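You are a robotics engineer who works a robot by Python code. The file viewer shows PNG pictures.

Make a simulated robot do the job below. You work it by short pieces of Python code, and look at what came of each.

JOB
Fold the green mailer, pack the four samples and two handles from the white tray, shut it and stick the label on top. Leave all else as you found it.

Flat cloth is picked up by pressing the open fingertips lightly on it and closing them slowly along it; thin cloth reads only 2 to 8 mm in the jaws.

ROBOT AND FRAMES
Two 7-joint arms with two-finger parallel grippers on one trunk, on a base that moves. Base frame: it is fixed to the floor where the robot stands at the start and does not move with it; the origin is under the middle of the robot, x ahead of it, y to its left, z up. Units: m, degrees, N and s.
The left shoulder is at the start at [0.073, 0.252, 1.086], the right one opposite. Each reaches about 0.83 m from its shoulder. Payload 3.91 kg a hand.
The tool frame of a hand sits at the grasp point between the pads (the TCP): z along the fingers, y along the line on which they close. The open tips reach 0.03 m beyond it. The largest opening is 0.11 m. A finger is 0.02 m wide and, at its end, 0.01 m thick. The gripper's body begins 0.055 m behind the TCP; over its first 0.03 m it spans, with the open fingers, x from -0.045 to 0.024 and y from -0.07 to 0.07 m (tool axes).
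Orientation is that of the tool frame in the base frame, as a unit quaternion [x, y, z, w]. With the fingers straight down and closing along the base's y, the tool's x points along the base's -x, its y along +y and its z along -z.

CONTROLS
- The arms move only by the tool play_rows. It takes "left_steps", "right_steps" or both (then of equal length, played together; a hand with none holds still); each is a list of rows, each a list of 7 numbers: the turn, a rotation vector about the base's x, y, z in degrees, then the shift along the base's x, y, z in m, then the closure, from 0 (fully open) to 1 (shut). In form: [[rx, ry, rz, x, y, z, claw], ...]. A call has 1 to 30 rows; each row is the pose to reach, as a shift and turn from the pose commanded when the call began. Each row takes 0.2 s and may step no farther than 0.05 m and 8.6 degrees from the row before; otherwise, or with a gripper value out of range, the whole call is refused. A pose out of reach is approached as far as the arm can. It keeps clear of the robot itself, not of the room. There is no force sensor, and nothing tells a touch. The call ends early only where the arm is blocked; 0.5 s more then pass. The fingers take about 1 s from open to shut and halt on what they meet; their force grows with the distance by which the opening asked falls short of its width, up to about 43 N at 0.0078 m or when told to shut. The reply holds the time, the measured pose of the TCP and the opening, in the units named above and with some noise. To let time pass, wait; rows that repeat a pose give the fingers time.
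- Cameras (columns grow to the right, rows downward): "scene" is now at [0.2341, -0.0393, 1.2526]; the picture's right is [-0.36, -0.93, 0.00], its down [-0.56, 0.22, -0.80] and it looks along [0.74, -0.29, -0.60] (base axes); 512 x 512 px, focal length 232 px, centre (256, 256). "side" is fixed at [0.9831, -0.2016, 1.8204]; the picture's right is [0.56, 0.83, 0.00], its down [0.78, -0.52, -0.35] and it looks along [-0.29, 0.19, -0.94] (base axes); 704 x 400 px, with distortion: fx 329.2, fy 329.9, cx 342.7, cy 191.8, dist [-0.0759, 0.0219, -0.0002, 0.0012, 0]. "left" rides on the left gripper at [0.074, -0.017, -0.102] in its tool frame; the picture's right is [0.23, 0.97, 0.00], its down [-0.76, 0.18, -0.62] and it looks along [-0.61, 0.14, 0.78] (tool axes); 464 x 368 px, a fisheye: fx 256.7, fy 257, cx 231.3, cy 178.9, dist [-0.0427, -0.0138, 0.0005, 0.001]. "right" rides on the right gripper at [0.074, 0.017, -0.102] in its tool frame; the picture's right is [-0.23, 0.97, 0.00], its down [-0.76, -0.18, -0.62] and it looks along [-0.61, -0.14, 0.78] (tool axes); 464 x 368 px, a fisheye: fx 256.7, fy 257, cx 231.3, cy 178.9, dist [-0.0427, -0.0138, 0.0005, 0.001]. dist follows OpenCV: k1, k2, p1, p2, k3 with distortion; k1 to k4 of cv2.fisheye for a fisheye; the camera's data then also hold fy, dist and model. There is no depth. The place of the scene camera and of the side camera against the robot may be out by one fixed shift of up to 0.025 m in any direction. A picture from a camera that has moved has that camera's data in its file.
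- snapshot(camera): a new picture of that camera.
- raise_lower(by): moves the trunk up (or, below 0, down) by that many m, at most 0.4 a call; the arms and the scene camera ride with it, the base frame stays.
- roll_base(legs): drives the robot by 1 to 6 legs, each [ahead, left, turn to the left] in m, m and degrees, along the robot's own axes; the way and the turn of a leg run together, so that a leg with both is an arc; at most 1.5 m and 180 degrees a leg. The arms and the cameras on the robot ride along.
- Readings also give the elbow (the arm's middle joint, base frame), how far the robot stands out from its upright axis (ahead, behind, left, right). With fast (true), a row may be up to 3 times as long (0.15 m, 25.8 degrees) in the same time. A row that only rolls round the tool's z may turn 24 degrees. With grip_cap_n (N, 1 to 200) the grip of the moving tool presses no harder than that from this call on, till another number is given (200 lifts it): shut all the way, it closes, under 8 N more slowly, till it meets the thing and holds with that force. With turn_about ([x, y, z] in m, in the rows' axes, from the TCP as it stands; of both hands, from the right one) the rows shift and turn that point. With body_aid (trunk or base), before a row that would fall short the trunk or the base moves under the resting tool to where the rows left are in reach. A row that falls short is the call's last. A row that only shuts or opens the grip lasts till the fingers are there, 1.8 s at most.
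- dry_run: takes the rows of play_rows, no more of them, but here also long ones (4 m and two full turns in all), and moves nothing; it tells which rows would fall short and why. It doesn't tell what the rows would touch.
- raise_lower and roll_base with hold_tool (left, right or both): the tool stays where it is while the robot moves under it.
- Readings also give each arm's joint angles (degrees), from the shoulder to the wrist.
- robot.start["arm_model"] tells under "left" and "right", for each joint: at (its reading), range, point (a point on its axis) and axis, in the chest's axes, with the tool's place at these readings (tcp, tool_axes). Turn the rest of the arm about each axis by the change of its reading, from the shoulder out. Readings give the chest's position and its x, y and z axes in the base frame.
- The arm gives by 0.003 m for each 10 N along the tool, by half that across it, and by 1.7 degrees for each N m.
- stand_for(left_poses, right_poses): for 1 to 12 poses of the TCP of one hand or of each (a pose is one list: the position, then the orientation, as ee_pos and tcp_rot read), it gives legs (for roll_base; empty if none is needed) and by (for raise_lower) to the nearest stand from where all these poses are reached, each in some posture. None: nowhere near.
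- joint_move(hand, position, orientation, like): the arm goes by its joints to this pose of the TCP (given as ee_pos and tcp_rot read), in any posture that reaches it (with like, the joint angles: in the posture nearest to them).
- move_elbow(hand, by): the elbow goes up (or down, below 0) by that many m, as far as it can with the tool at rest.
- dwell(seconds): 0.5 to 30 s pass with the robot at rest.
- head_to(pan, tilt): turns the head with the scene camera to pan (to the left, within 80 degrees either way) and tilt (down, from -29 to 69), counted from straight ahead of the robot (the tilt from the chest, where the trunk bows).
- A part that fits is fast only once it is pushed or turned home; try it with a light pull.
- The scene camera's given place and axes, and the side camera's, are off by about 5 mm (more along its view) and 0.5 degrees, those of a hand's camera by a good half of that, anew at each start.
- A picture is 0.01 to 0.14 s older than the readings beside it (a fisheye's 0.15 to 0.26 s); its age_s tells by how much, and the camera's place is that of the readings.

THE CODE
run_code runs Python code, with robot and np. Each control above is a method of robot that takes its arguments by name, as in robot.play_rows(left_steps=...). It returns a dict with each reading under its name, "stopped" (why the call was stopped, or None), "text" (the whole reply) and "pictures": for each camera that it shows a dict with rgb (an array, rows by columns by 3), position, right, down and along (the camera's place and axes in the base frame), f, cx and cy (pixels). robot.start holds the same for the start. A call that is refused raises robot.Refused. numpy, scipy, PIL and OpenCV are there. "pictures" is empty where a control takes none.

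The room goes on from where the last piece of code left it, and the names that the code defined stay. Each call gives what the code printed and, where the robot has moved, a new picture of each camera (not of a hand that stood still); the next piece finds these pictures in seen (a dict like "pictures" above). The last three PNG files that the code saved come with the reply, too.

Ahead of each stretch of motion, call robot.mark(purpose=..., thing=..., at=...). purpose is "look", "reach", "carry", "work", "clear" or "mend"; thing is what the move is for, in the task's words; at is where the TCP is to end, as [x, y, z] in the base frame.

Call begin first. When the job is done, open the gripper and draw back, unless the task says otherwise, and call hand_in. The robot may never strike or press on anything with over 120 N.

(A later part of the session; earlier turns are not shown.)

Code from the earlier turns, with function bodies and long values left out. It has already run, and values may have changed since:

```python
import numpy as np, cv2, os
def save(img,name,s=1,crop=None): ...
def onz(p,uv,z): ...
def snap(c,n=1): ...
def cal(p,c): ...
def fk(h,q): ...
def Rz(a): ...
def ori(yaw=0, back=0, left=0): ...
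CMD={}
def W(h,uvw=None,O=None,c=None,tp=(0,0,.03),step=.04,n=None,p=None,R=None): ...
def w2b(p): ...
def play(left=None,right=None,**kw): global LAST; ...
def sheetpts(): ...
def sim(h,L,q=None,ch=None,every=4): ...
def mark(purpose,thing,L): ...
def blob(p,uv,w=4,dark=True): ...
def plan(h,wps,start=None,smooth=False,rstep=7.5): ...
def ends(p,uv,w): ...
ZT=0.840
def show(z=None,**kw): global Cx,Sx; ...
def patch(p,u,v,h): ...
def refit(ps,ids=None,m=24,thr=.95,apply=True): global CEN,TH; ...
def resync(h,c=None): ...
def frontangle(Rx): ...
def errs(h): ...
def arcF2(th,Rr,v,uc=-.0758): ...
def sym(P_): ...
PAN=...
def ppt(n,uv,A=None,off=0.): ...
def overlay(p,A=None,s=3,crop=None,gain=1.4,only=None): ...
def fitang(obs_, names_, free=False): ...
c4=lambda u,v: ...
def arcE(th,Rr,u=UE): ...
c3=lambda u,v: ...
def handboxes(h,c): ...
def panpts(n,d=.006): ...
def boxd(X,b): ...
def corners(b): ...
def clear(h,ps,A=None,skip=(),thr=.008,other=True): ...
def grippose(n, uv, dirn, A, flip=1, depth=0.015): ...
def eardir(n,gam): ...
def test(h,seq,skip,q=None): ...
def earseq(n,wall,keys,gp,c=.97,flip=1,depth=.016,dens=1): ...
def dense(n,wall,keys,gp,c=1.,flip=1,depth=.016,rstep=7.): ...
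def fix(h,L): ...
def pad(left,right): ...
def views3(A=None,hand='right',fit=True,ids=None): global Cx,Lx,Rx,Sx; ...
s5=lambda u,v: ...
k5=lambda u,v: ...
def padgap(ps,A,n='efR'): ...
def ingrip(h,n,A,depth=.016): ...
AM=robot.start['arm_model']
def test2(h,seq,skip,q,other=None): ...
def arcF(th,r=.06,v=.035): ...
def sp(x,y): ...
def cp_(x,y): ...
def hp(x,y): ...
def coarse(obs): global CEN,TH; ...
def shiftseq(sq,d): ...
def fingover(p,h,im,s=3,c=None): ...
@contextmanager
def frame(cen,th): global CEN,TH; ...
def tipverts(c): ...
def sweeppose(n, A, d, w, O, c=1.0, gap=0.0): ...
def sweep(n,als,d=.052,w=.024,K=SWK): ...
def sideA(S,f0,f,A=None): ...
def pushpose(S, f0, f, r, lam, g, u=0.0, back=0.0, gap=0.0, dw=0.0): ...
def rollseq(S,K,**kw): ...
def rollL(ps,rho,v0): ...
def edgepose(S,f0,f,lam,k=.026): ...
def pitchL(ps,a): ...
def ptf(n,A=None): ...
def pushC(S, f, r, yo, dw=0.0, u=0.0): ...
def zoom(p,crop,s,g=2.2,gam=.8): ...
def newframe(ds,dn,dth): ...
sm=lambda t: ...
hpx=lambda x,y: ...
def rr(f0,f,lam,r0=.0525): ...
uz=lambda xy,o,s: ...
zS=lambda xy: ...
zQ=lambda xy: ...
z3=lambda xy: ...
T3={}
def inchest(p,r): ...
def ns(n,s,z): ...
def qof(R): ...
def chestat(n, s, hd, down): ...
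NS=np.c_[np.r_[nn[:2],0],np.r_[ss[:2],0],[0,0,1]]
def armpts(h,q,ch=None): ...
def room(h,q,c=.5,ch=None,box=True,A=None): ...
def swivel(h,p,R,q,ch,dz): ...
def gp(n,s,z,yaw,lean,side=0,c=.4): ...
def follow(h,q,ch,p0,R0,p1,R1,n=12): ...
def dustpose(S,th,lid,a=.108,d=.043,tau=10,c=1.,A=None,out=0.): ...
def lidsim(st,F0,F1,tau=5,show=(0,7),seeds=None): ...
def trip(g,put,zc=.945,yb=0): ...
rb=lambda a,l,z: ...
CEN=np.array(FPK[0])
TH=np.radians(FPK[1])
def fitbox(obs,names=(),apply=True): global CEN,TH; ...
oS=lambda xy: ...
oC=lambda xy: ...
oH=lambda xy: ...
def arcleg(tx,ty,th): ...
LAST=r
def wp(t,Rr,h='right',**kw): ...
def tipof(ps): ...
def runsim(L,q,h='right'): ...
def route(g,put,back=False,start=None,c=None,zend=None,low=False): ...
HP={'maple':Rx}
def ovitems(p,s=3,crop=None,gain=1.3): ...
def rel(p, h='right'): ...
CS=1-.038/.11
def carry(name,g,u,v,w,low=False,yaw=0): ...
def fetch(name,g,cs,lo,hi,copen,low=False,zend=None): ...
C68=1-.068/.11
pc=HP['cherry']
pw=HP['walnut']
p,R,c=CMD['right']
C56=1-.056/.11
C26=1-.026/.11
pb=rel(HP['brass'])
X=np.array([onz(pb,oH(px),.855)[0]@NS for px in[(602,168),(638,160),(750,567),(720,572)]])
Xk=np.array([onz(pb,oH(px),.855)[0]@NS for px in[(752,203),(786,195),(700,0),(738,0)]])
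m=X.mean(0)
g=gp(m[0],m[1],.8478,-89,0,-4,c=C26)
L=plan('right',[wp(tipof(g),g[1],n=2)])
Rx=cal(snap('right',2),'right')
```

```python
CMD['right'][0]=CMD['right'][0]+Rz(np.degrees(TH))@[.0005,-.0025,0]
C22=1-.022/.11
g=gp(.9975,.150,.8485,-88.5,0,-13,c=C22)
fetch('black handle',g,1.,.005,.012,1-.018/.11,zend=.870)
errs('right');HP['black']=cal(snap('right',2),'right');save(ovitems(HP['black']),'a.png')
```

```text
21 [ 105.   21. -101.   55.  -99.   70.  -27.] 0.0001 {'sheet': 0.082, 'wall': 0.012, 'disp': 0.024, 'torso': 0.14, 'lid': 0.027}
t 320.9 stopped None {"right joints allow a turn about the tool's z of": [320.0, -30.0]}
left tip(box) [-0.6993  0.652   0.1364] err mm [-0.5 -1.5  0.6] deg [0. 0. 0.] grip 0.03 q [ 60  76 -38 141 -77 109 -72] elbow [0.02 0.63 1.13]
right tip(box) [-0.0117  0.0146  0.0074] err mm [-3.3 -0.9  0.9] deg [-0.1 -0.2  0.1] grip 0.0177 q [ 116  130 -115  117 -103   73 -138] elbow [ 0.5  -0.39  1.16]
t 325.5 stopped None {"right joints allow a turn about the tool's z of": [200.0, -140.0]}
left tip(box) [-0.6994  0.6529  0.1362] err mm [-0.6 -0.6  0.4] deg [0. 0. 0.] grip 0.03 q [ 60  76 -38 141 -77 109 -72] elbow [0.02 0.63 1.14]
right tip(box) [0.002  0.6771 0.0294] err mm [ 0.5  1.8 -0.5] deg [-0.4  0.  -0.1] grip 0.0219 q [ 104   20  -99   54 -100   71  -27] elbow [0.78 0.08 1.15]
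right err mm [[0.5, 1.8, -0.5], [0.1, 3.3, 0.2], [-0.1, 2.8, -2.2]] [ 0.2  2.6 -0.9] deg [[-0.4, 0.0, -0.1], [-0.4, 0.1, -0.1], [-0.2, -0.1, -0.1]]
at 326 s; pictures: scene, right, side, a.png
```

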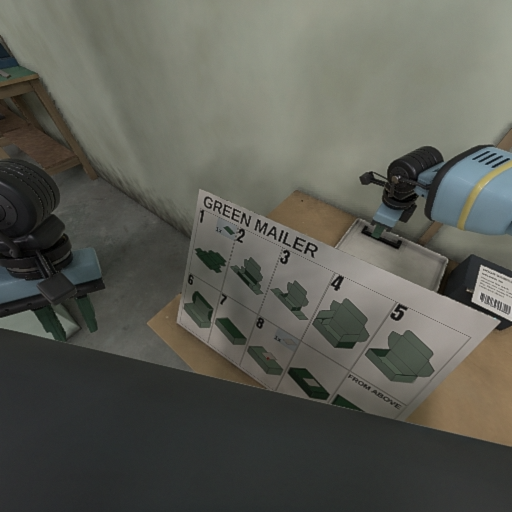

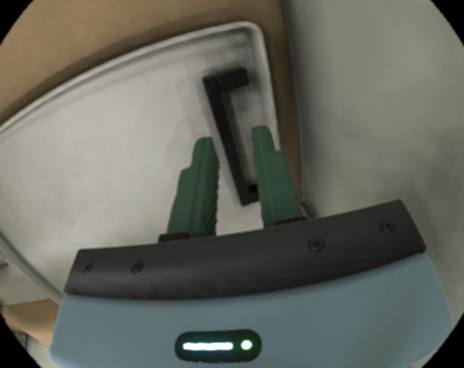

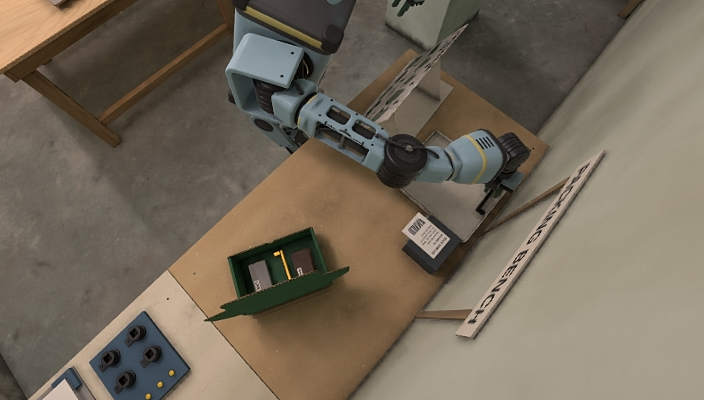

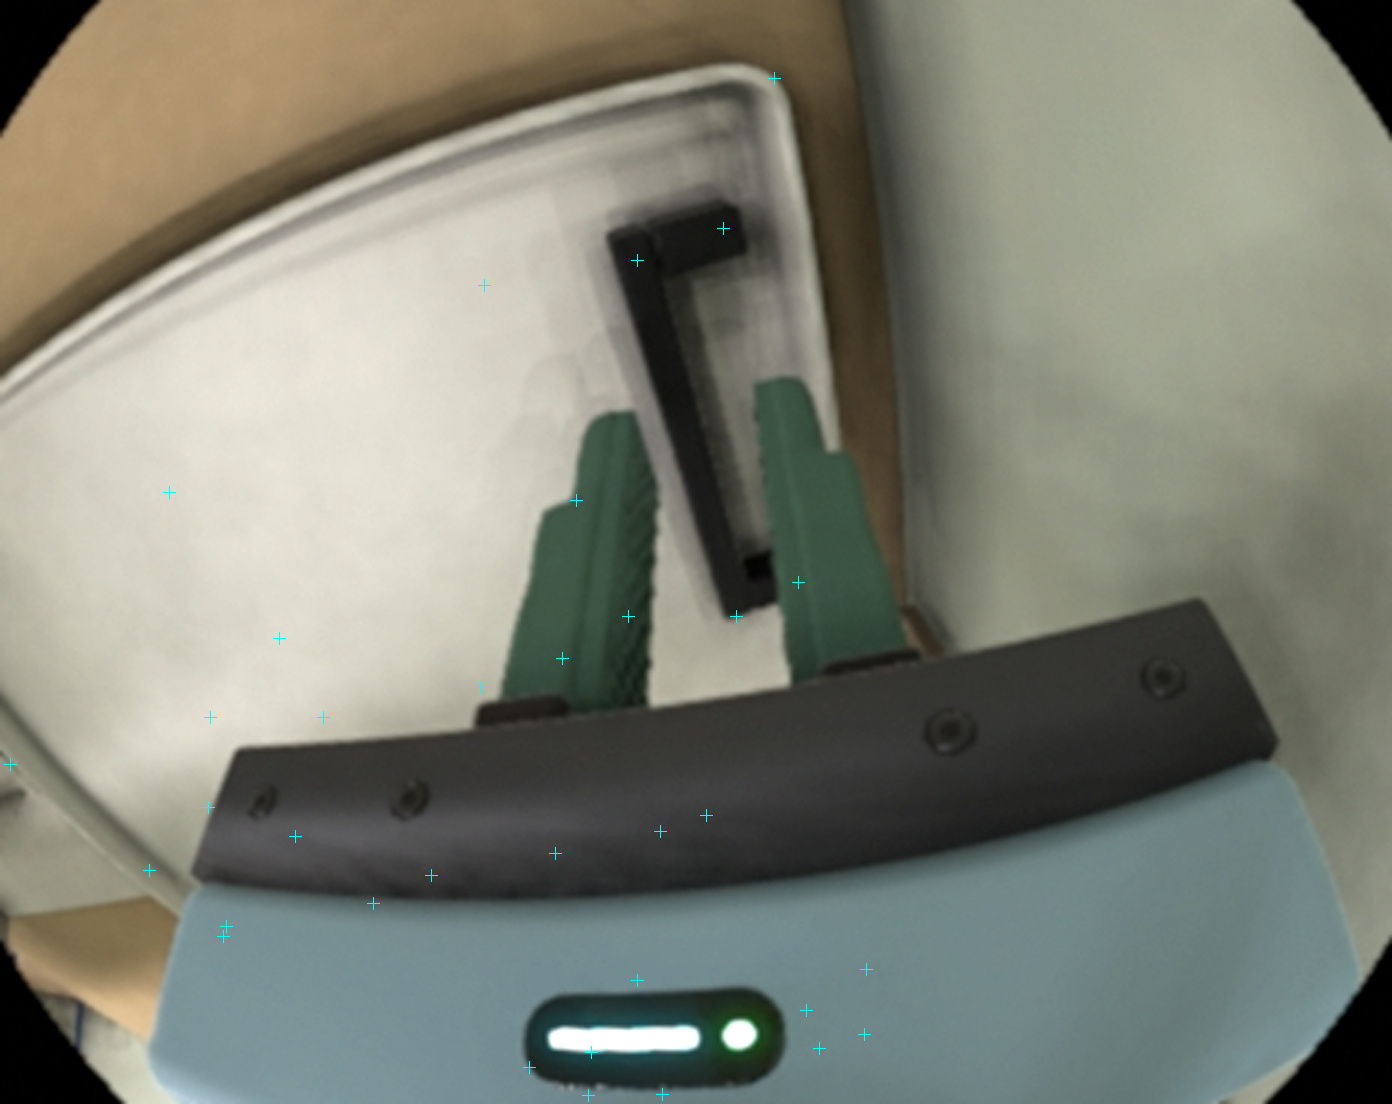

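```python
print('grey edge',[w2b(onz(Rx,oH(px),ZT+.0245)[0]).round(4)[:2].tolist() for px in[(378,362),(537,692)]],'maple foot',[w2b(onz(Rx,oH(px),ZT+.0025)[0]).round(4)[:2].tolist() for px in[(403,297),(545,625)]],'brass',[w2b(onz(Rx,oH(px),ZT+.0135)[0]).round(4)[:2].tolist() for px in[(502,222),(520,280),(660,180)]])
pb=rel(HP['black'])
X=np.array([onz(pb,oH(px),.855)[0]@NS for px in[(610,245),(648,237),(750,612),(726,617)]]);print(X.round(4),X.mean(0).round(4))
m=X.mean(0);assert abs(m[0]-.9975)<.005
g=gp(m[0]+.0005,m[1]+.012,.8488,-88.5,0,-13,c=C22)
L=plan('right',[wp(tipof(g),g[1],n=2)])
play(right=L+[[g[0],g[1],1.]])
assert .005<LAST['right_grip_width']<.012
CMD['right'][0]=CMD['right'][0]+Rz(np.degrees(TH))@[0,.001,0];g[0]=CMD['right'][0]
put=carry('black handle',g,.000,-.0185,.0078)
Rx=cal(snap('right',2),'right');save(overlay(Rx),'a.png')
```

```text
grey edge [[-0.0463, -0.0332], [0.0401, -0.0348]] maple foot [[-0.0505, -0.0346], [0.0397, -0.0358]] brass [[-0.0608, -0.007], [-0.0497, -0.0073], [-0.0607, 0.0203]]
[[0.9907 0.1882 0.855 ]
 [0.9982 0.1877 0.855 ]
 [1.0013 0.0855 0.855 ]
 [0.9948 0.0864 0.855 ]] [0.9962 0.1369 0.855 ]
t 326.8 stopped None {"right joints allow a turn about the tool's z of": [200.0, -140.0]}
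left tip(box) [-0.6993  0.6527  0.1362] err mm [-0.5 -0.8  0.4] deg [0. 0. 0.] grip 0.03 q [ 60  76 -38 141 -77 109 -72] elbow [0.02 0.63 1.14]
right tip(box) [0.0013 0.6768 0.0087] err mm [ 0.   2.8 -0.1] deg [-0.3 -0.1 -0.1] grip 0.008 q [ 102   20 -100   53 -101   69  -27] elbow [0.78 0.08 1.14]
22 [ 117.  132. -114.  112. -102.   74. -145.] 0.0001 {'sheet': 0.084, 'wall': 0.013, 'disp': 0.026, 'torso': 0.141, 'lid': 0.019}
t 331.7 stopped None {"right joints allow a turn about the tool's z of": [330.0, -30.0]}
left tip(box) [-0.6992  0.6528  0.1363] err mm [-0.4 -0.8  0.5] deg [0. 0. 0.] grip 0.03 q [ 60  76 -38 141 -77 109 -72] elbow [0.02 0.63 1.14]
right tip(box) [-0.002  -0.018   0.0092] err mm [-2.1  0.5  1.4] deg [ 0.1 -0.2 -0. ] grip 0.008 q [ 118  133 -114  112 -102   75 -145] elbow [ 0.48 -0.39  1.16]
right err mm [[-2.1, 0.5, 1.4], [-1.8, 1.0, 2.3], [-2.3, 0.9, 2.6]] [-2.1  0.8  2.1] deg [[0.1, -0.2, -0.0], [-0.1, -0.3, -0.2], [0.1, -0.2, -0.0]]
at 332 s; pictures: scene, right, side, a.png
```

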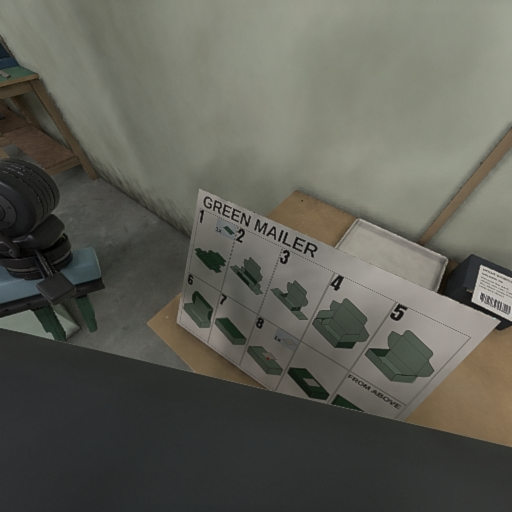

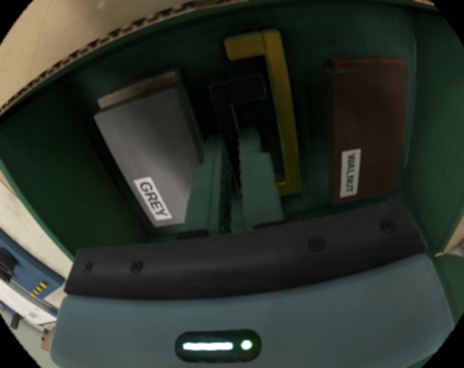

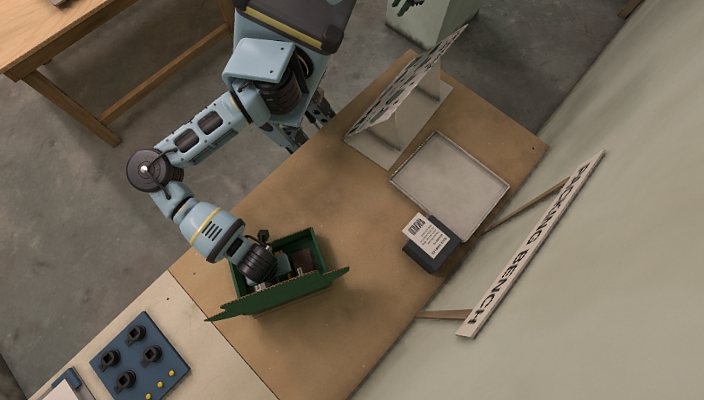

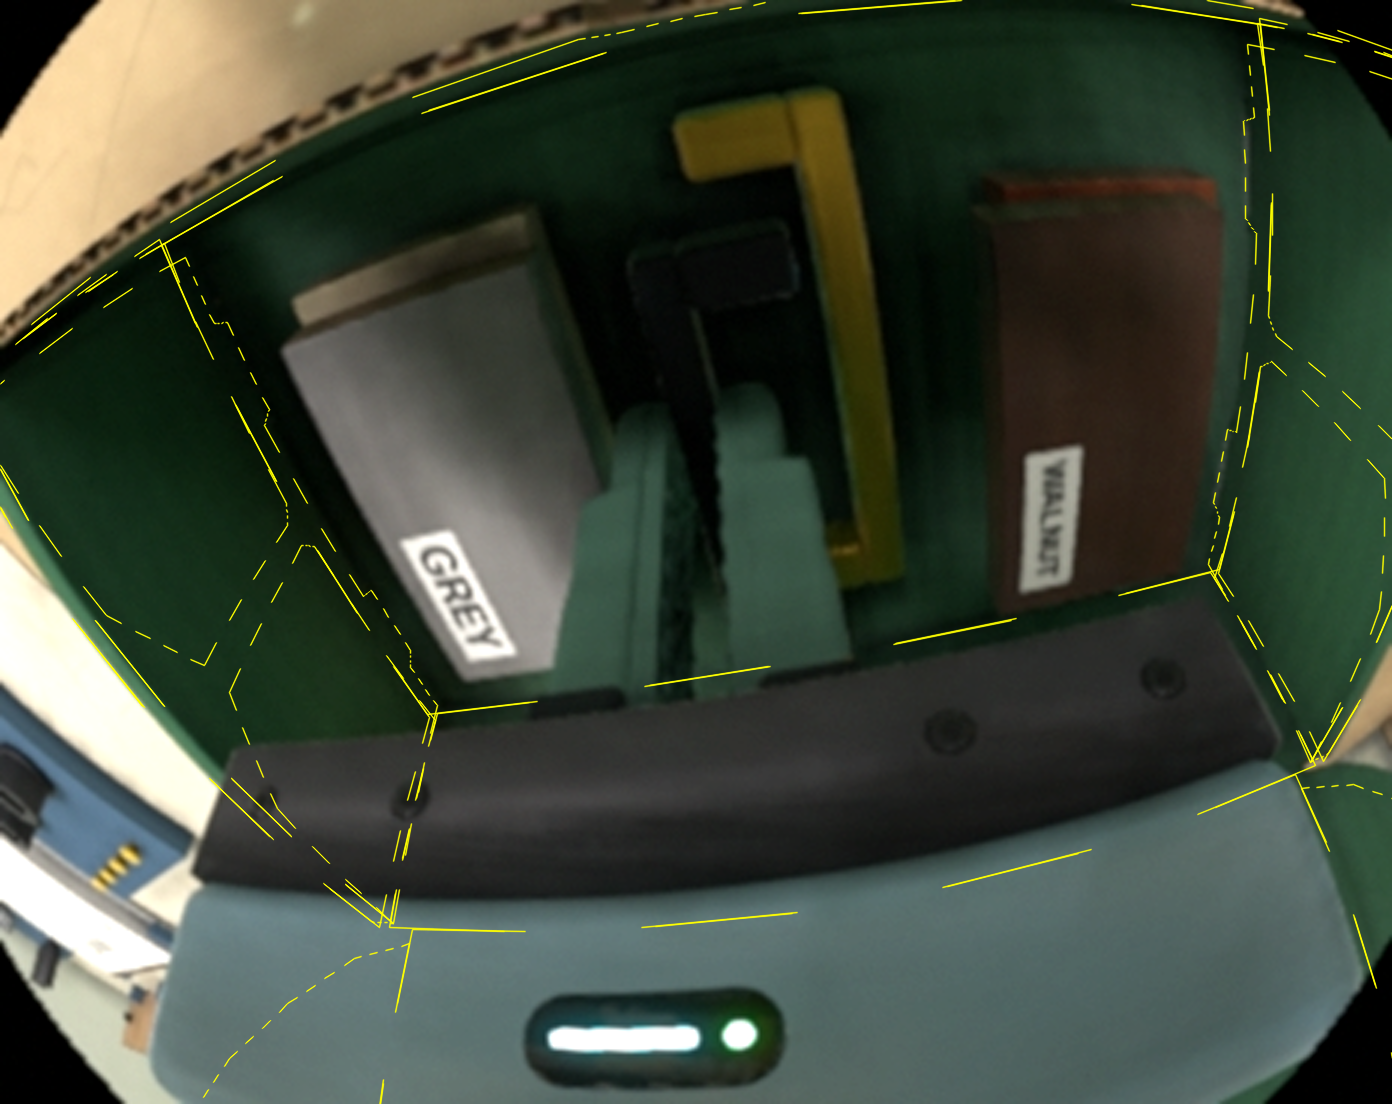

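```python
import inspect
for k,v in PAN.items(): print(k,v)
views3(None,'right',fit=False)
```

```text
base (None, None, None, [(-0.078, 0.1225), (0.078, 0.1225), (0.078, -0.1225), (-0.078, -0.1225)])
front ('base', (-0.078, 0), (0, 1), [(-0.078, 0.119), (-0.1505, 0.119), (-0.1505, 0.011), (-0.1425, 0.008), (-0.1395, 0), (-0.1425, -0.008), (-0.1505, -0.011), (-0.1505, -0.119), (-0.078, -0.119)])
back ('base', (0.078, 0), (0, -1), [(0.078, 0.119), (0.1505, 0.119), (0.1505, -0.119), (0.078, -0.119)])
lid ('back', (0.1505, 0), (0, -1), [(0.1505, 0.1115), (0.304, 0.1115), (0.304, -0.1115), (0.1505, -0.1115)])
tuck ('lid', (0.304, 0), (0, -1), [(0.304, 0.1065), (0.352, 0.1065), (0.365, 0.101), (0.371, 0.088), (0.371, -0.088), (0.365, -0.101), (0.352, -0.1065), (0.304, -0.1065)])
efL ('front', (0, 0.119), (1, 0), [(-0.081, 0.119), (-0.081, 0.19), (-0.085, 0.1937), (-0.132, 0.1937), (-0.1445, 0.169), (-0.1485, 0.119)])
ebL ('back', (0, 0.119), (1, 0), [(0.081, 0.119), (0.081, 0.19), (0.085, 0.1937), (0.132, 0.1937), (0.1445, 0.169), (0.1485, 0.119)])
outL ('base', (0, 0.1225), (1, 0), [(-0.0795, 0.1225), (-0.0795, 0.195), (0.0795, 0.195), (0.0795, 0.1225)])
spL ('outL', (0, 0.195), (1, 0), [(-0.076, 0.195), (-0.076, 0.202), (0.076, 0.202), (0.076, 0.195)])
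inL ('spL', (0, 0.202), (1, 0), [(-0.076, 0.202), (-0.0725, 0.2725), (-0.055, 0.2725), (-0.053, 0.277), (-0.029, 0.277), (-0.027, 0.2725), (0.027, 0.2725), (0.029, 0.277), (0.053, 0.277), (0.055, 0.2725), (0.0725, 0.2725), (0.076, 0.202)])
dustL ('lid', (0, 0.1115), (1, 0), [(0.155, 0.1115), (0.161, 0.128), (0.178, 0.147), (0.2, 0.164), (0.222, 0.1745), (0.275, 0.1745), (0.296, 0.1115)])
efR ('front', (0, -0.119), (-1, 0), [(-0.081, -0.119), (-0.081, -0.19), (-0.085, -0.1937), (-0.132, -0.1937), (-0.1445, -0.169), (-0.1485, -0.119)])
ebR ('back', (0, -0.119), (-1, 0), [(0.081, -0.119), (0.081, -0.19), (0.085, -0.1937), (0.132, -0.1937), (0.1445, -0.169), (0.1485, -0.119)])
outR ('base', (0, -0.1225), (-1, 0), [(-0.0795, -0.1225), (-0.0795, -0.195), (0.0795, -0.195), (0.0795, -0.1225)])
spR ('outR', (0, -0.195), (-1, 0), [(-0.076, -0.195), (-0.076, -0.202), (0.076, -0.202), (0.076, -0.195)])
inR ('spR', (0, -0.202), (-1, 0), [(-0.076, -0.202), (-0.0725, -0.2725), (-0.055, -0.2725), (-0.053, -0.277), (-0.029, -0.277), (-0.027, -0.2725), (0.027, -0.2725), (0.029, -0.277), (0.053, -0.277), (0.055, -0.2725), (0.0725, -0.2725), (0.076, -0.202)])
dustR ('lid', (0, -0.1115), (-1, 0), [(0.155, -0.1115), (0.161, -0.128), (0.178, -0.147), (0.2, -0.164), (0.222, -0.1745), (0.275, -0.1745), (0.296, -0.1115)])
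at 332 s; pictures: a.png, b.png, c.png
```

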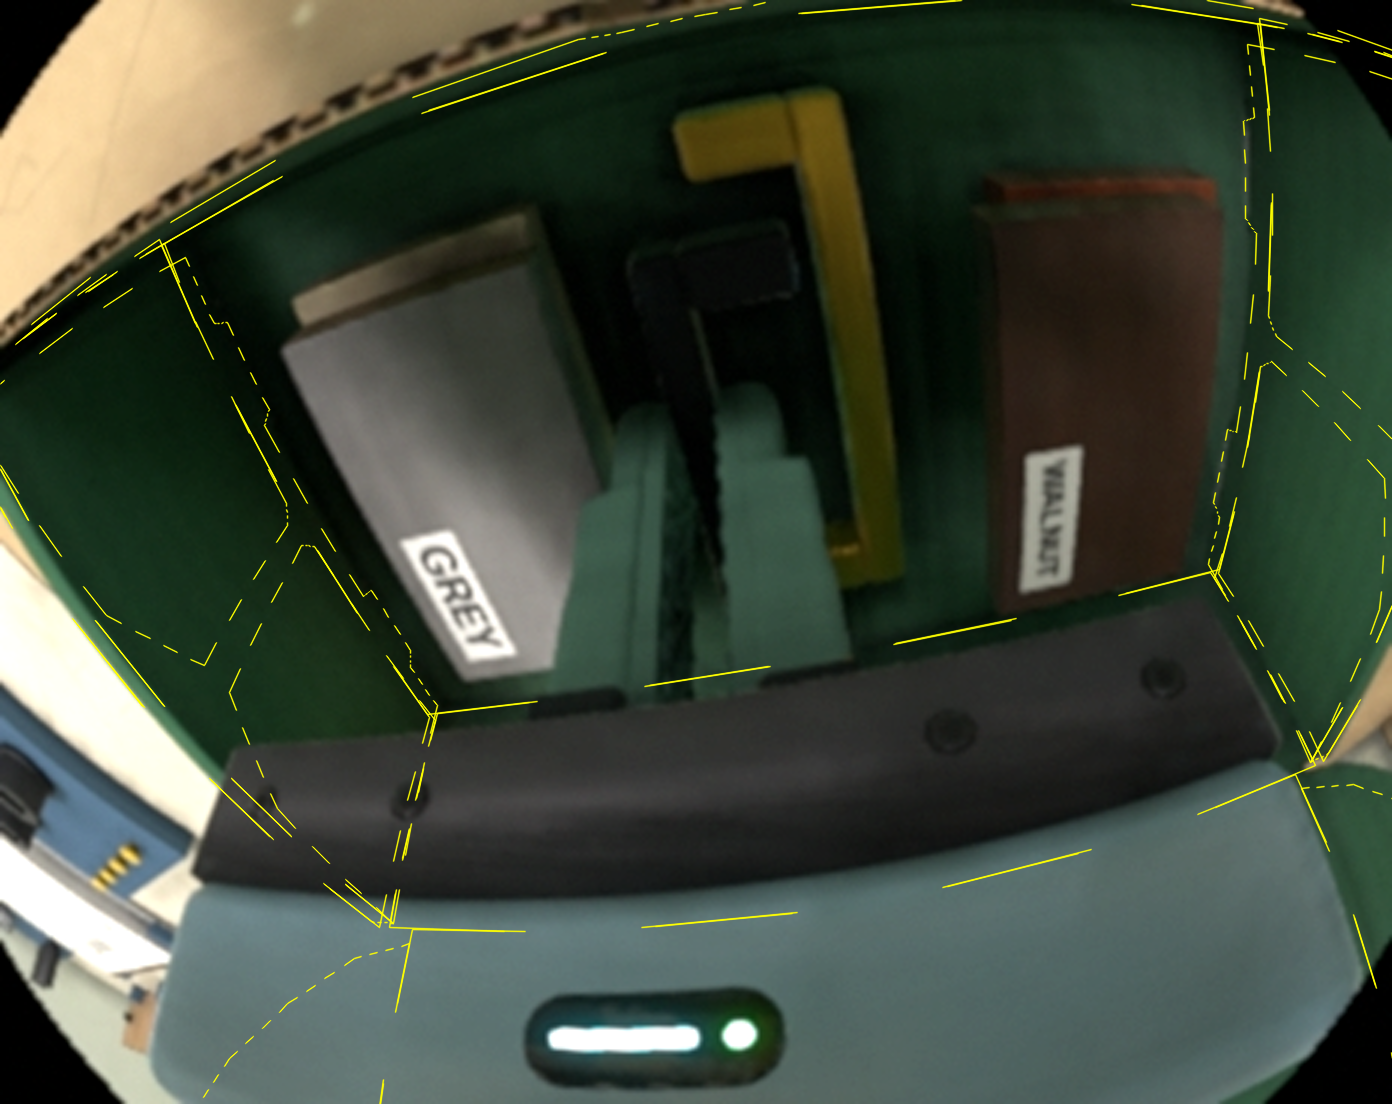

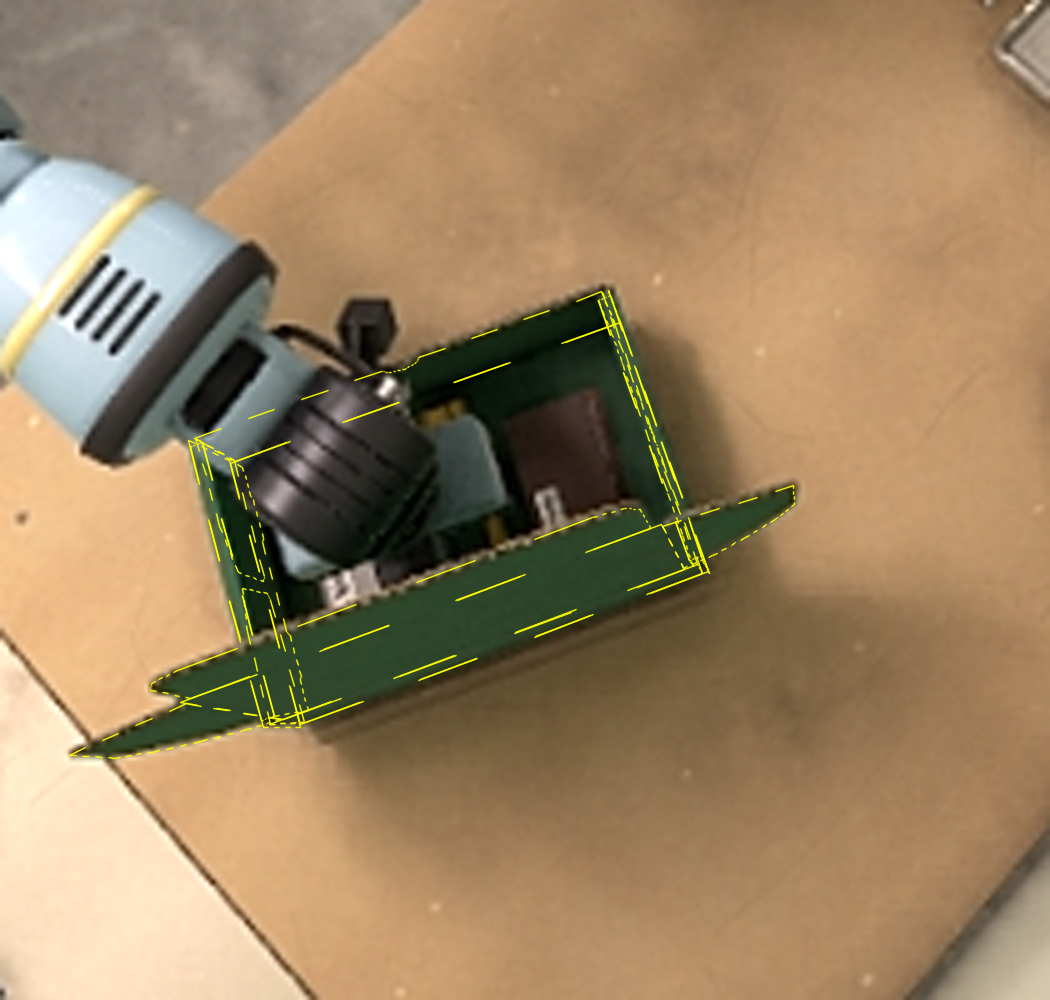

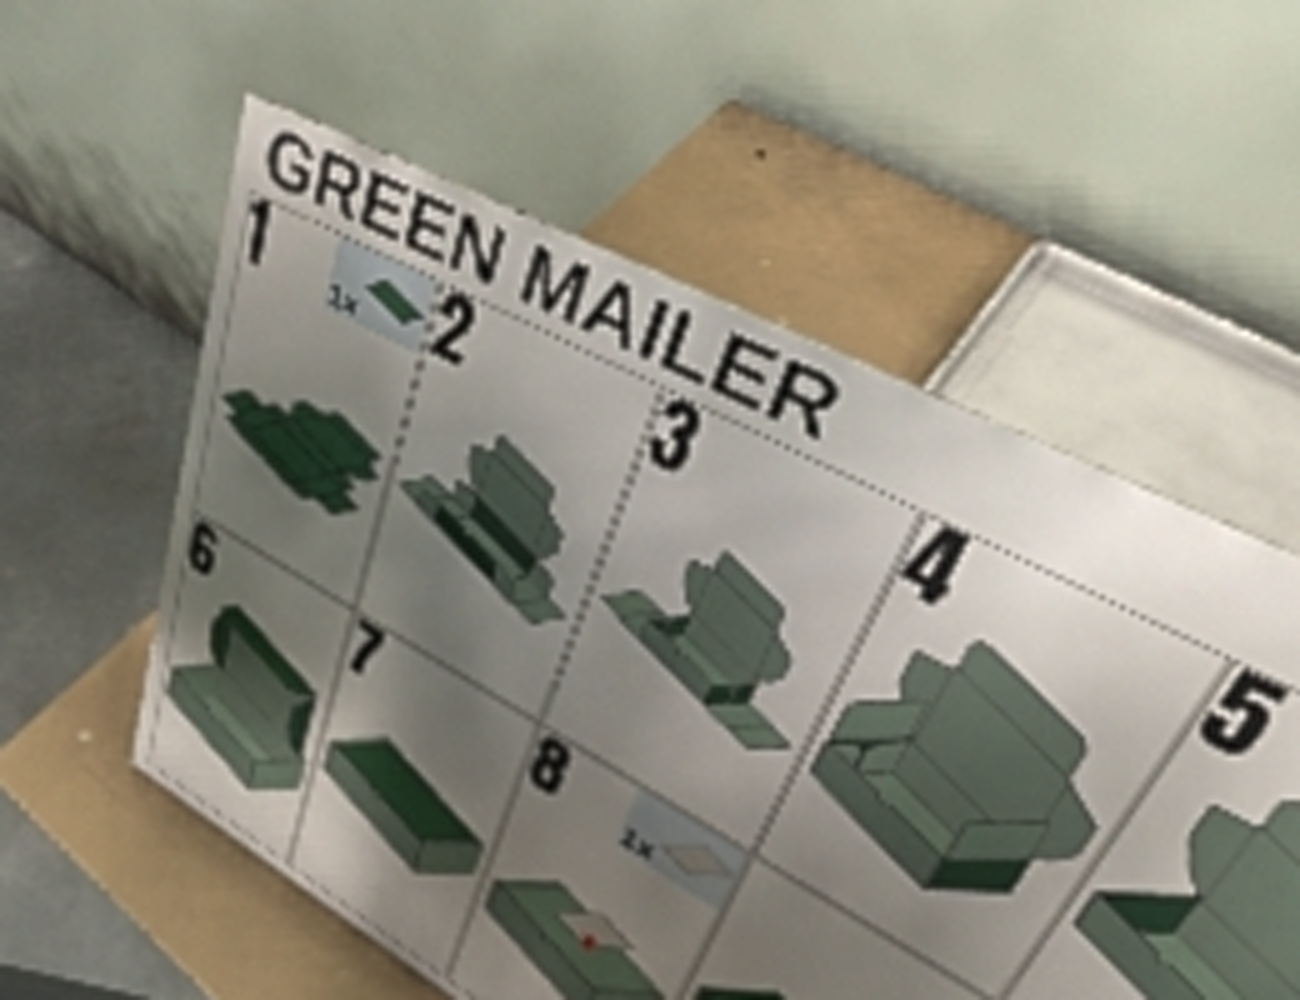

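```python
print({k:v for k,v in LAST.items() if k not in('pictures','text')})
print(w2b(tipof(CMD['right'])))
```

```text
{'stopped': None, 't': 331.7, 'left_ee_pos': [0.2637, 0.5147, 1.0045], 'left_tcp_rot': [-0.661, 0.73, 0.011, -0.173], 'left_grip_width': 0.03, 'left_joint angles': [59.7, 76.5, -37.8, 140.6, -76.9, 109.3, -71.7], 'left_elbow': [0.018, 0.6317, 1.1366], 'right_ee_pos': [0.7716, -0.3101, 0.8792], 'right_tcp_rot': [0.121, 0.993, 0.001, 0.002], 'right_grip_width': 0.008, 'right_joint angles': [117.8, 132.7, -113.9, 112.5, -102.1, 74.8, -144.6], 'right_elbow': [0.4836, -0.3926, 1.1554], "right joints allow a turn about the tool's z of": [330.0, -30.0], 'trunk travel left (down, up)': [-0.451, 0.063], 'robot x, y, heading': [0.2802, 0.1061, 39.2], 'stands out': [0.368, 0.28, 0.644, 0.686], 'chest position': [0.3031, 0.1251, 1.2011], 'chest axes': [[0.7276, 0.5906, -0.3491], [-0.6302, 0.7764, 0.0001], [0.2711, 0.22, 0.9371]], 'head pan, tilt': [11.9, 52.0]}
[ 0.     -0.0185  0.0078]
at 332 s; pictures: none, as the robot has not moved
```

```python
c=1-.0135/.11
p,R,_=CMD['right']
L=[[p.copy(),R.copy(),c]]
L2=plan('right',[W('right',(0,-.0175,.03),ori(0),c=c,step=.012),W('right',(-.005,-.01,.115),ori(0),c=c,step=.03)],start=L[0],smooth=1)
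print(runsim(L2,np.array(LAST['right_joint angles'],float)))
mark('clear','black handle',L2)
play(right=L+L2)
views3(None,'right',fit=False)
```

```text
(array([ 114.0352,  134.4079,  -94.341 ,  117.9314,  -93.0582,   89.6255, -143.4272]), np.float64(0.0002), {'sheet': 0.228, 'wall': 0.298, 'disp': 0.289, 'torso': 0.212, 'lid': 0.021})
t 333.7 stopped None {"right joints allow a turn about the tool's z of": [320.0, -30.0]}
left tip(box) [-0.6992  0.6527  0.1362] err mm [-0.4 -0.9  0.4] deg [0. 0. 0.] grip 0.03 q [ 60  76 -38 141 -77 109 -72] elbow [0.02 0.63 1.14]
right tip(box) [-0.0057 -0.0098  0.1168] err mm [-0.8  0.1  1.8] deg [ 0.1 -0.2 -0. ] grip 0.014 q [ 114  135  -94  119  -93   90 -143] elbow [ 0.48 -0.39  1.18]
at 334 s; pictures: scene, right, side, a.png, b.png, c.png
```

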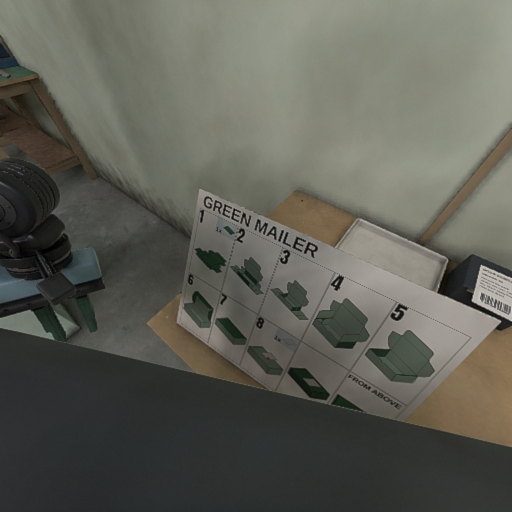

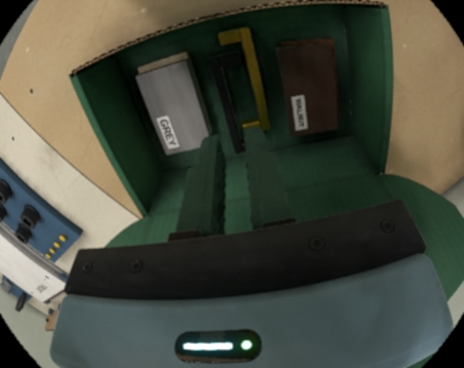

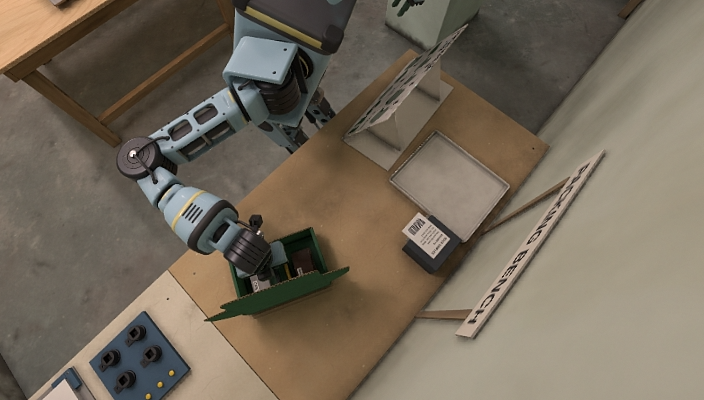

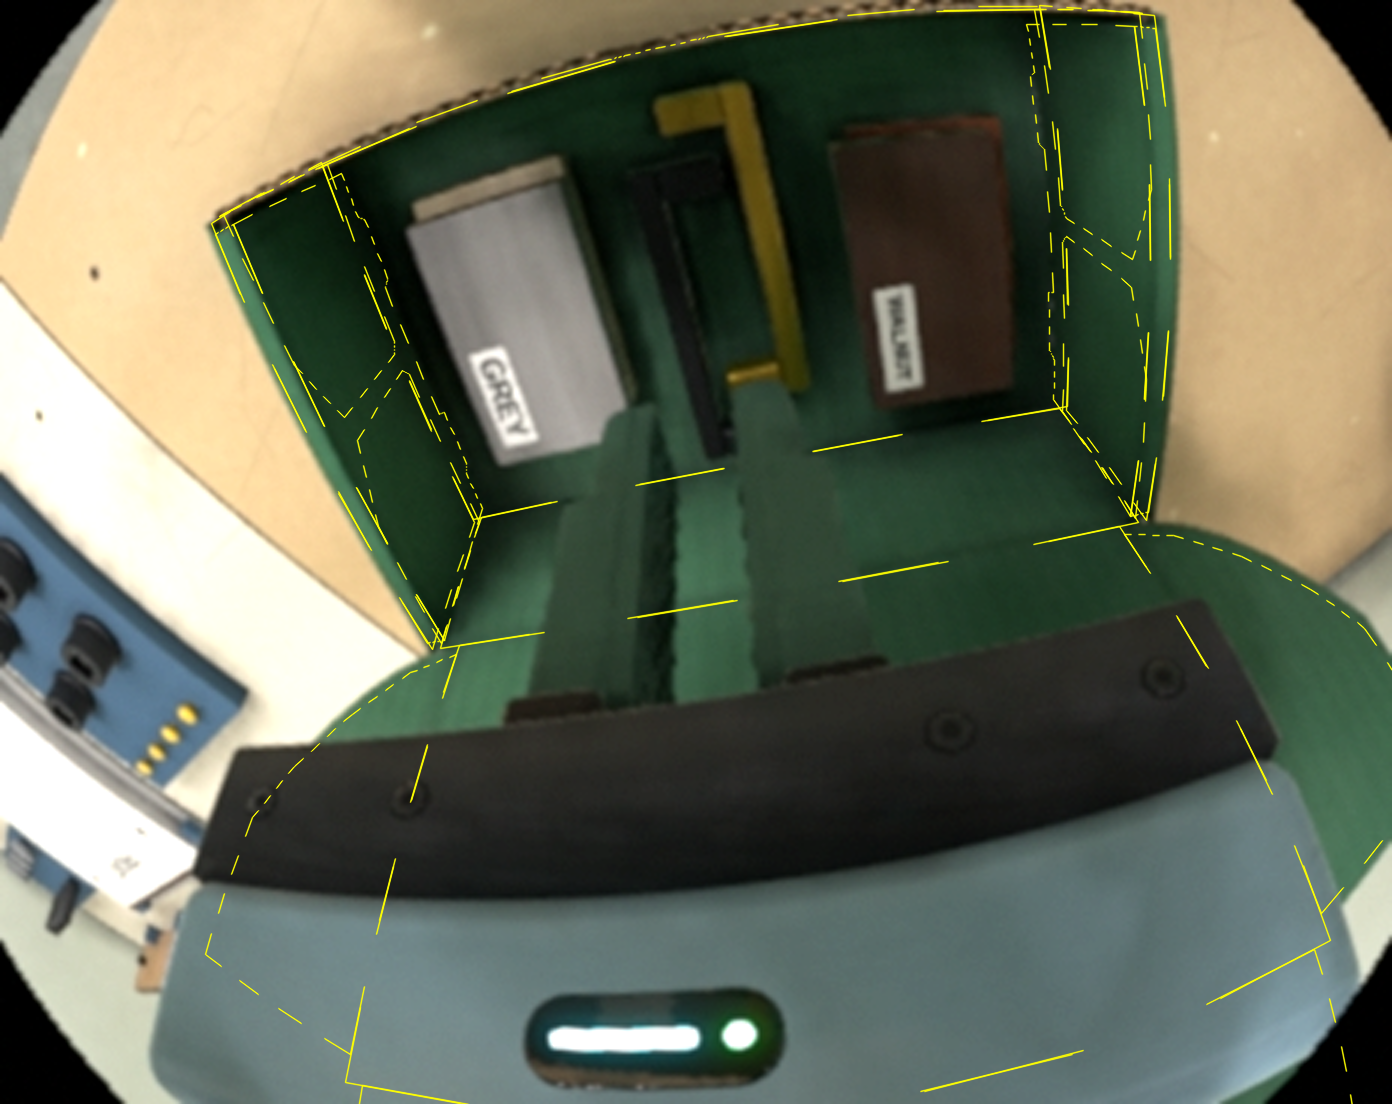

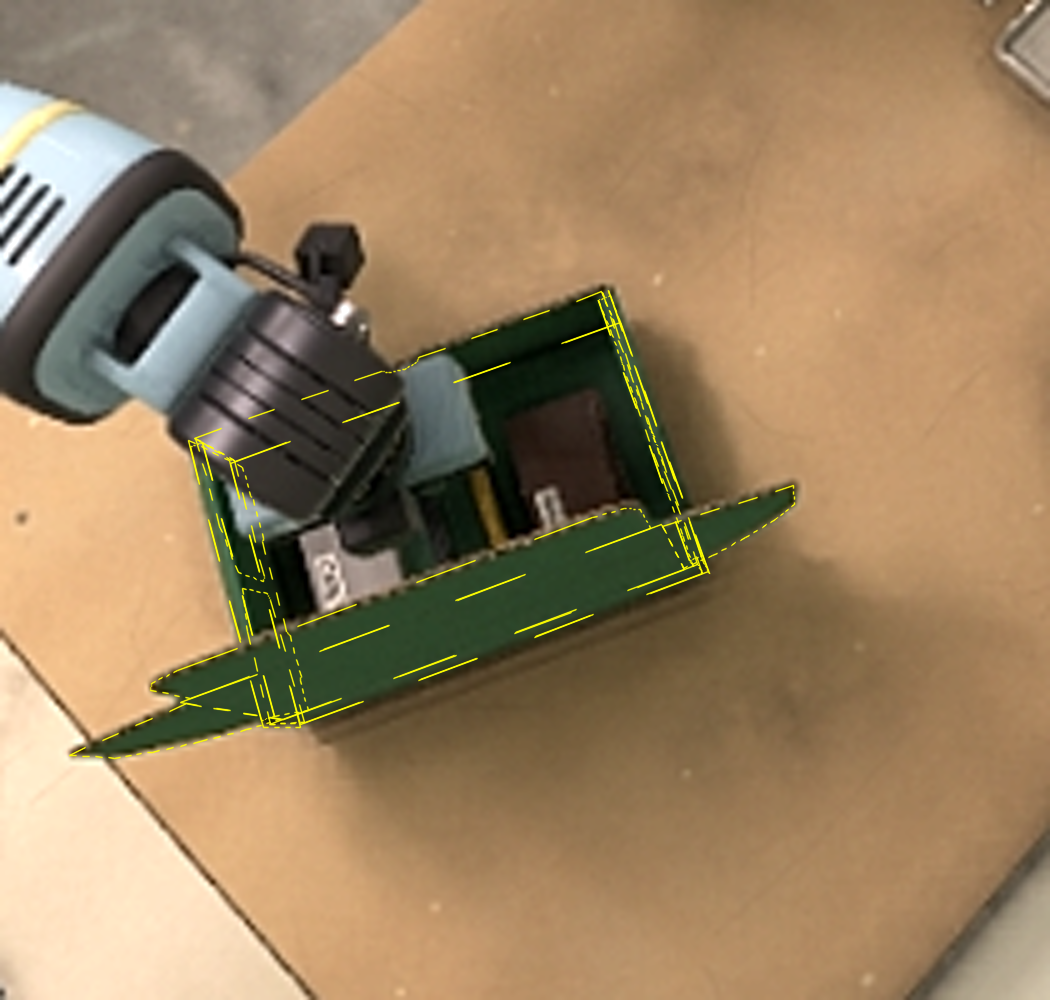

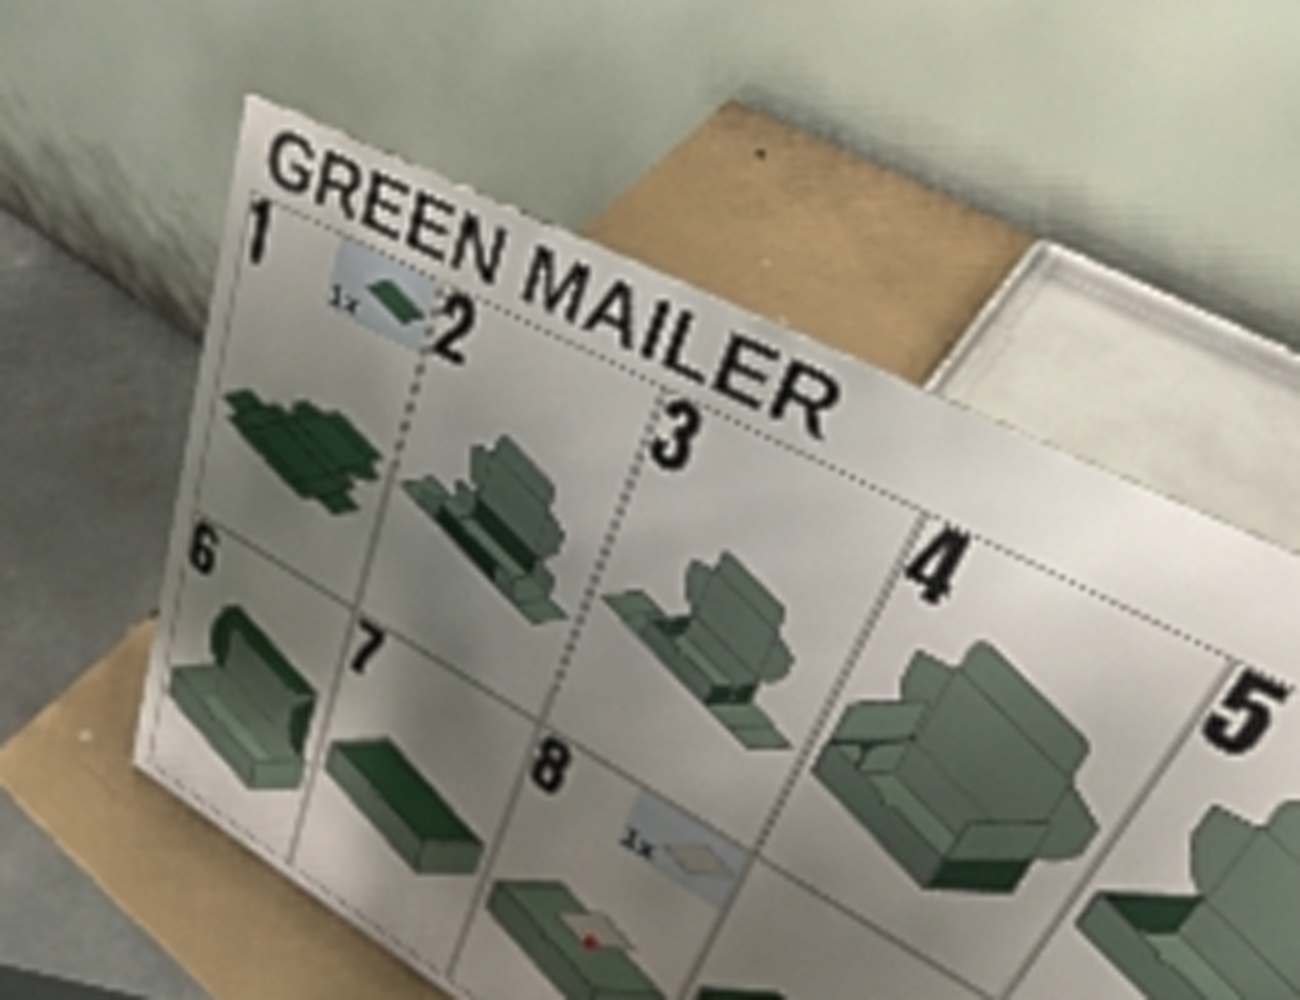

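```python
print(AM['left']['range'],AM['right']['range'])
t,R,P_,A_=fk('right',np.array(LAST['right_joint angles']));print(np.linalg.norm(P_[3]-P_[1]),np.linalg.norm(P_[5]-P_[3]),np.linalg.norm(t-P_[5]),P_[0],P_[1])
F0=(CEN.copy(),np.degrees(TH))
for st in [(.22,-.50,10,.014),(.22,-.50,10,.064),(.25,-.5,5,.04)]:
    for F1 in [(ns(.78,-.52,0)[:2],10)]:
        print(st,F1);lidsim(st,F0,F1,show=(0,4,7))
print(T3)
```

```text
[[-66.0, 170.0], [-23.0, 147.0], [-147.0, 147.0], [2.0, 144.0], [-164.0, 164.0], [-115.0, 115.0], [-172.0, 172.0]] [[-66.0, 170.0], [-23.0, 147.0], [-147.0, 147.0], [2.0, 144.0], [-164.0, 164.0], [-115.0, 115.0], [-172.0, 172.0]]
0.3341534387240785 0.3087078841576428 0.18995283540022997 [ 0.02  -0.182  0.   ] [ 0.02  -0.252  0.   ]
(0.22, -0.5, 10, 0.014) (array([ 0.8741, -0.3389]), 10)
  L 0 2 [ 96.  19. -79.  52. -94.  92. -81.] 0.000 [ 0.57 -0.18  1.22] {'lid': 0.085} {} minsheet 0.183
  L 97 28 [  79.   37.  -75.  108. -133.   80.   66.] 0.000 [ 0.52 -0.08  1.15] {'lid': 0.074} {} minsheet 0.118
  L 93 55 [ 109.   18. -136.  113. -164.   74.  134.] 0.000 [ 0.57 -0.18  1.27] {'lid': 0.075} {} minsheet 0.114
  R 0 2 [100.  30. -90.  95. -92.  85.  -0.] 0.000 [ 0.52 -0.9   1.24] {'lid': 0.084} {} minsheet 0.55
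  R 97 28 [  94.   23.  -95.  108. -130.   89.  105.] 0.000 [ 0.53 -0.87  1.21] {'lid': 0.074} {} minsheet 0.509
  R 93 55 [ 106.   18. -133.  113. -164.   75.  131.] 0.000 [ 0.54 -0.85  1.26] {'lid': 0.075} {} minsheet 0.509
(0.22, -0.5, 10, 0.064) (array([ 0.8741, -0.3389]), 10)
  L 0 2 [106.  23. -75.  62. -94.  99. -75.] 0.000 [ 0.59 -0.16  1.19] {'lid': 0.085} {} minsheet 0.14
  L 97 28 [  91.   38.  -71.  115. -128.   88.   68.] 0.000 [ 0.54 -0.08  1.12] {'sheet': 0.08, 'lid': 0.074} {} minsheet 0.08
  L 93 55 [ 109.   30. -118.  123. -164.   84.  116.] 0.000 [ 0.58 -0.12  1.18] {'lid': 0.075} {} minsheet 0.073
  R 0 2 [111.  31. -84. 101. -88.  91.   4.] 0.000 [ 0.54 -0.91  1.21] {'lid': 0.084} {} minsheet 0.55
  R 97 28 [ 107.   23.  -91.  114. -123.   95.  107.] 0.000 [ 0.56 -0.87  1.19] {'lid': 0.074} {} minsheet 0.509
  R 93 55 [ 108.   29. -115.  122. -164.   85.  114.] 0.000 [ 0.54 -0.9   1.17] {'lid': 0.075} {} minsheet 0.509
(0.25, -0.5, 5, 0.04) (array([ 0.8741, -0.3389]), 10)
  L 0 2 [ 99.  35. -76.  77. -93.  96. -67.] 0.000 [ 0.62 -0.12  1.2 ] {'lid': 0.085} {} minsheet 0.108
  L 97 28 [  83.   46.  -73.  123. -132.   88.   74.] 0.000 [ 0.57 -0.07  1.13] {'sheet': 0.062, 'lid': 0.074} {} minsheet 0.062
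  L 93 55 [ 113.   26. -134.  128. -164.   87.  133.] 0.000 [ 0.63 -0.17  1.24] {'lid': 0.075} {} minsheet 0.058
  R 0 2 [105.  26. -87. 100. -90.  88.   3.] 0.000 [ 0.54 -0.91  1.22] {'lid': 0.084} {} minsheet 0.55
  R 97 28 [ 101.   18.  -94.  113. -126.   93.  107.] 0.000 [ 0.55 -0.87  1.2 ] {'lid': 0.074} {} minsheet 0.509
  R 93 55 [ 108.   19. -125.  119. -164.   81.  124.] 0.000 [ 0.55 -0.88  1.22] {'lid': 0.075} {} minsheet 0.509
{'maple': array([[0.722 , 0.1992, 0.855 ],
       [0.8067, 0.2275, 0.8568],
       [0.8198, 0.1793, 0.8576],
       [0.7364, 0.1524, 0.8553]]), 'cherry': array([[0.8395, 0.2856, 0.857 ],
       [0.887 , 0.2921, 0.8581],
       [0.8954, 0.2035, 0.8568],
       [0.8487, 0.1968, 0.8568]]), 'walnut': array([[0.8212, 0.3614, 0.8561],
       [0.9023, 0.395 , 0.8533],
       [0.9171, 0.3467, 0.8592],
       [0.8365, 0.3153, 0.8566]]), 'grey': array([[0.7246, 0.3321, 0.855 ],
       [0.8019, 0.2881, 0.8559],
       [0.7788, 0.2445, 0.8561],
       [0.7037, 0.278 , 0.8657]]), 'label': array([[0.865 , 0.1215, 0.9139],
       [0.8813, 0.0474, 0.9129],
       [0.9929, 0.0707, 0.917 ],
       [0.9765, 0.145 , 0.9159]]), 'disp': array([[0.8927, 0.1449, 0.9167],
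       [0.9169, 0.0339, 0.9153],
       [1.0203, 0.056 , 0.9132],
       [0.9966, 0.1704, 0.9138]]), 'dispb': array([[0.9179, 0.035 , 0.8449]]), 'brass': array([[0.9282, 0.3032, 0.8499],
       [0.9503, 0.2077, 0.8531],
       [0.9093, 0.2944, 0.853 ],
       [0.9336, 0.202 , 0.853 ]]), 'black': array([[0.9329, 0.3967, 0.8515],
       [0.9569, 0.2998, 0.8521],
       [0.9513, 0.4023, 0.8487],
       [0.9743, 0.3075, 0.851 ]]), 'tray': array([[0.7232, 0.1326, 0.851 ],
       [0.9576, 0.4352, 0.8595]])}
at 334 s; pictures: none, as the robot has not moved
```

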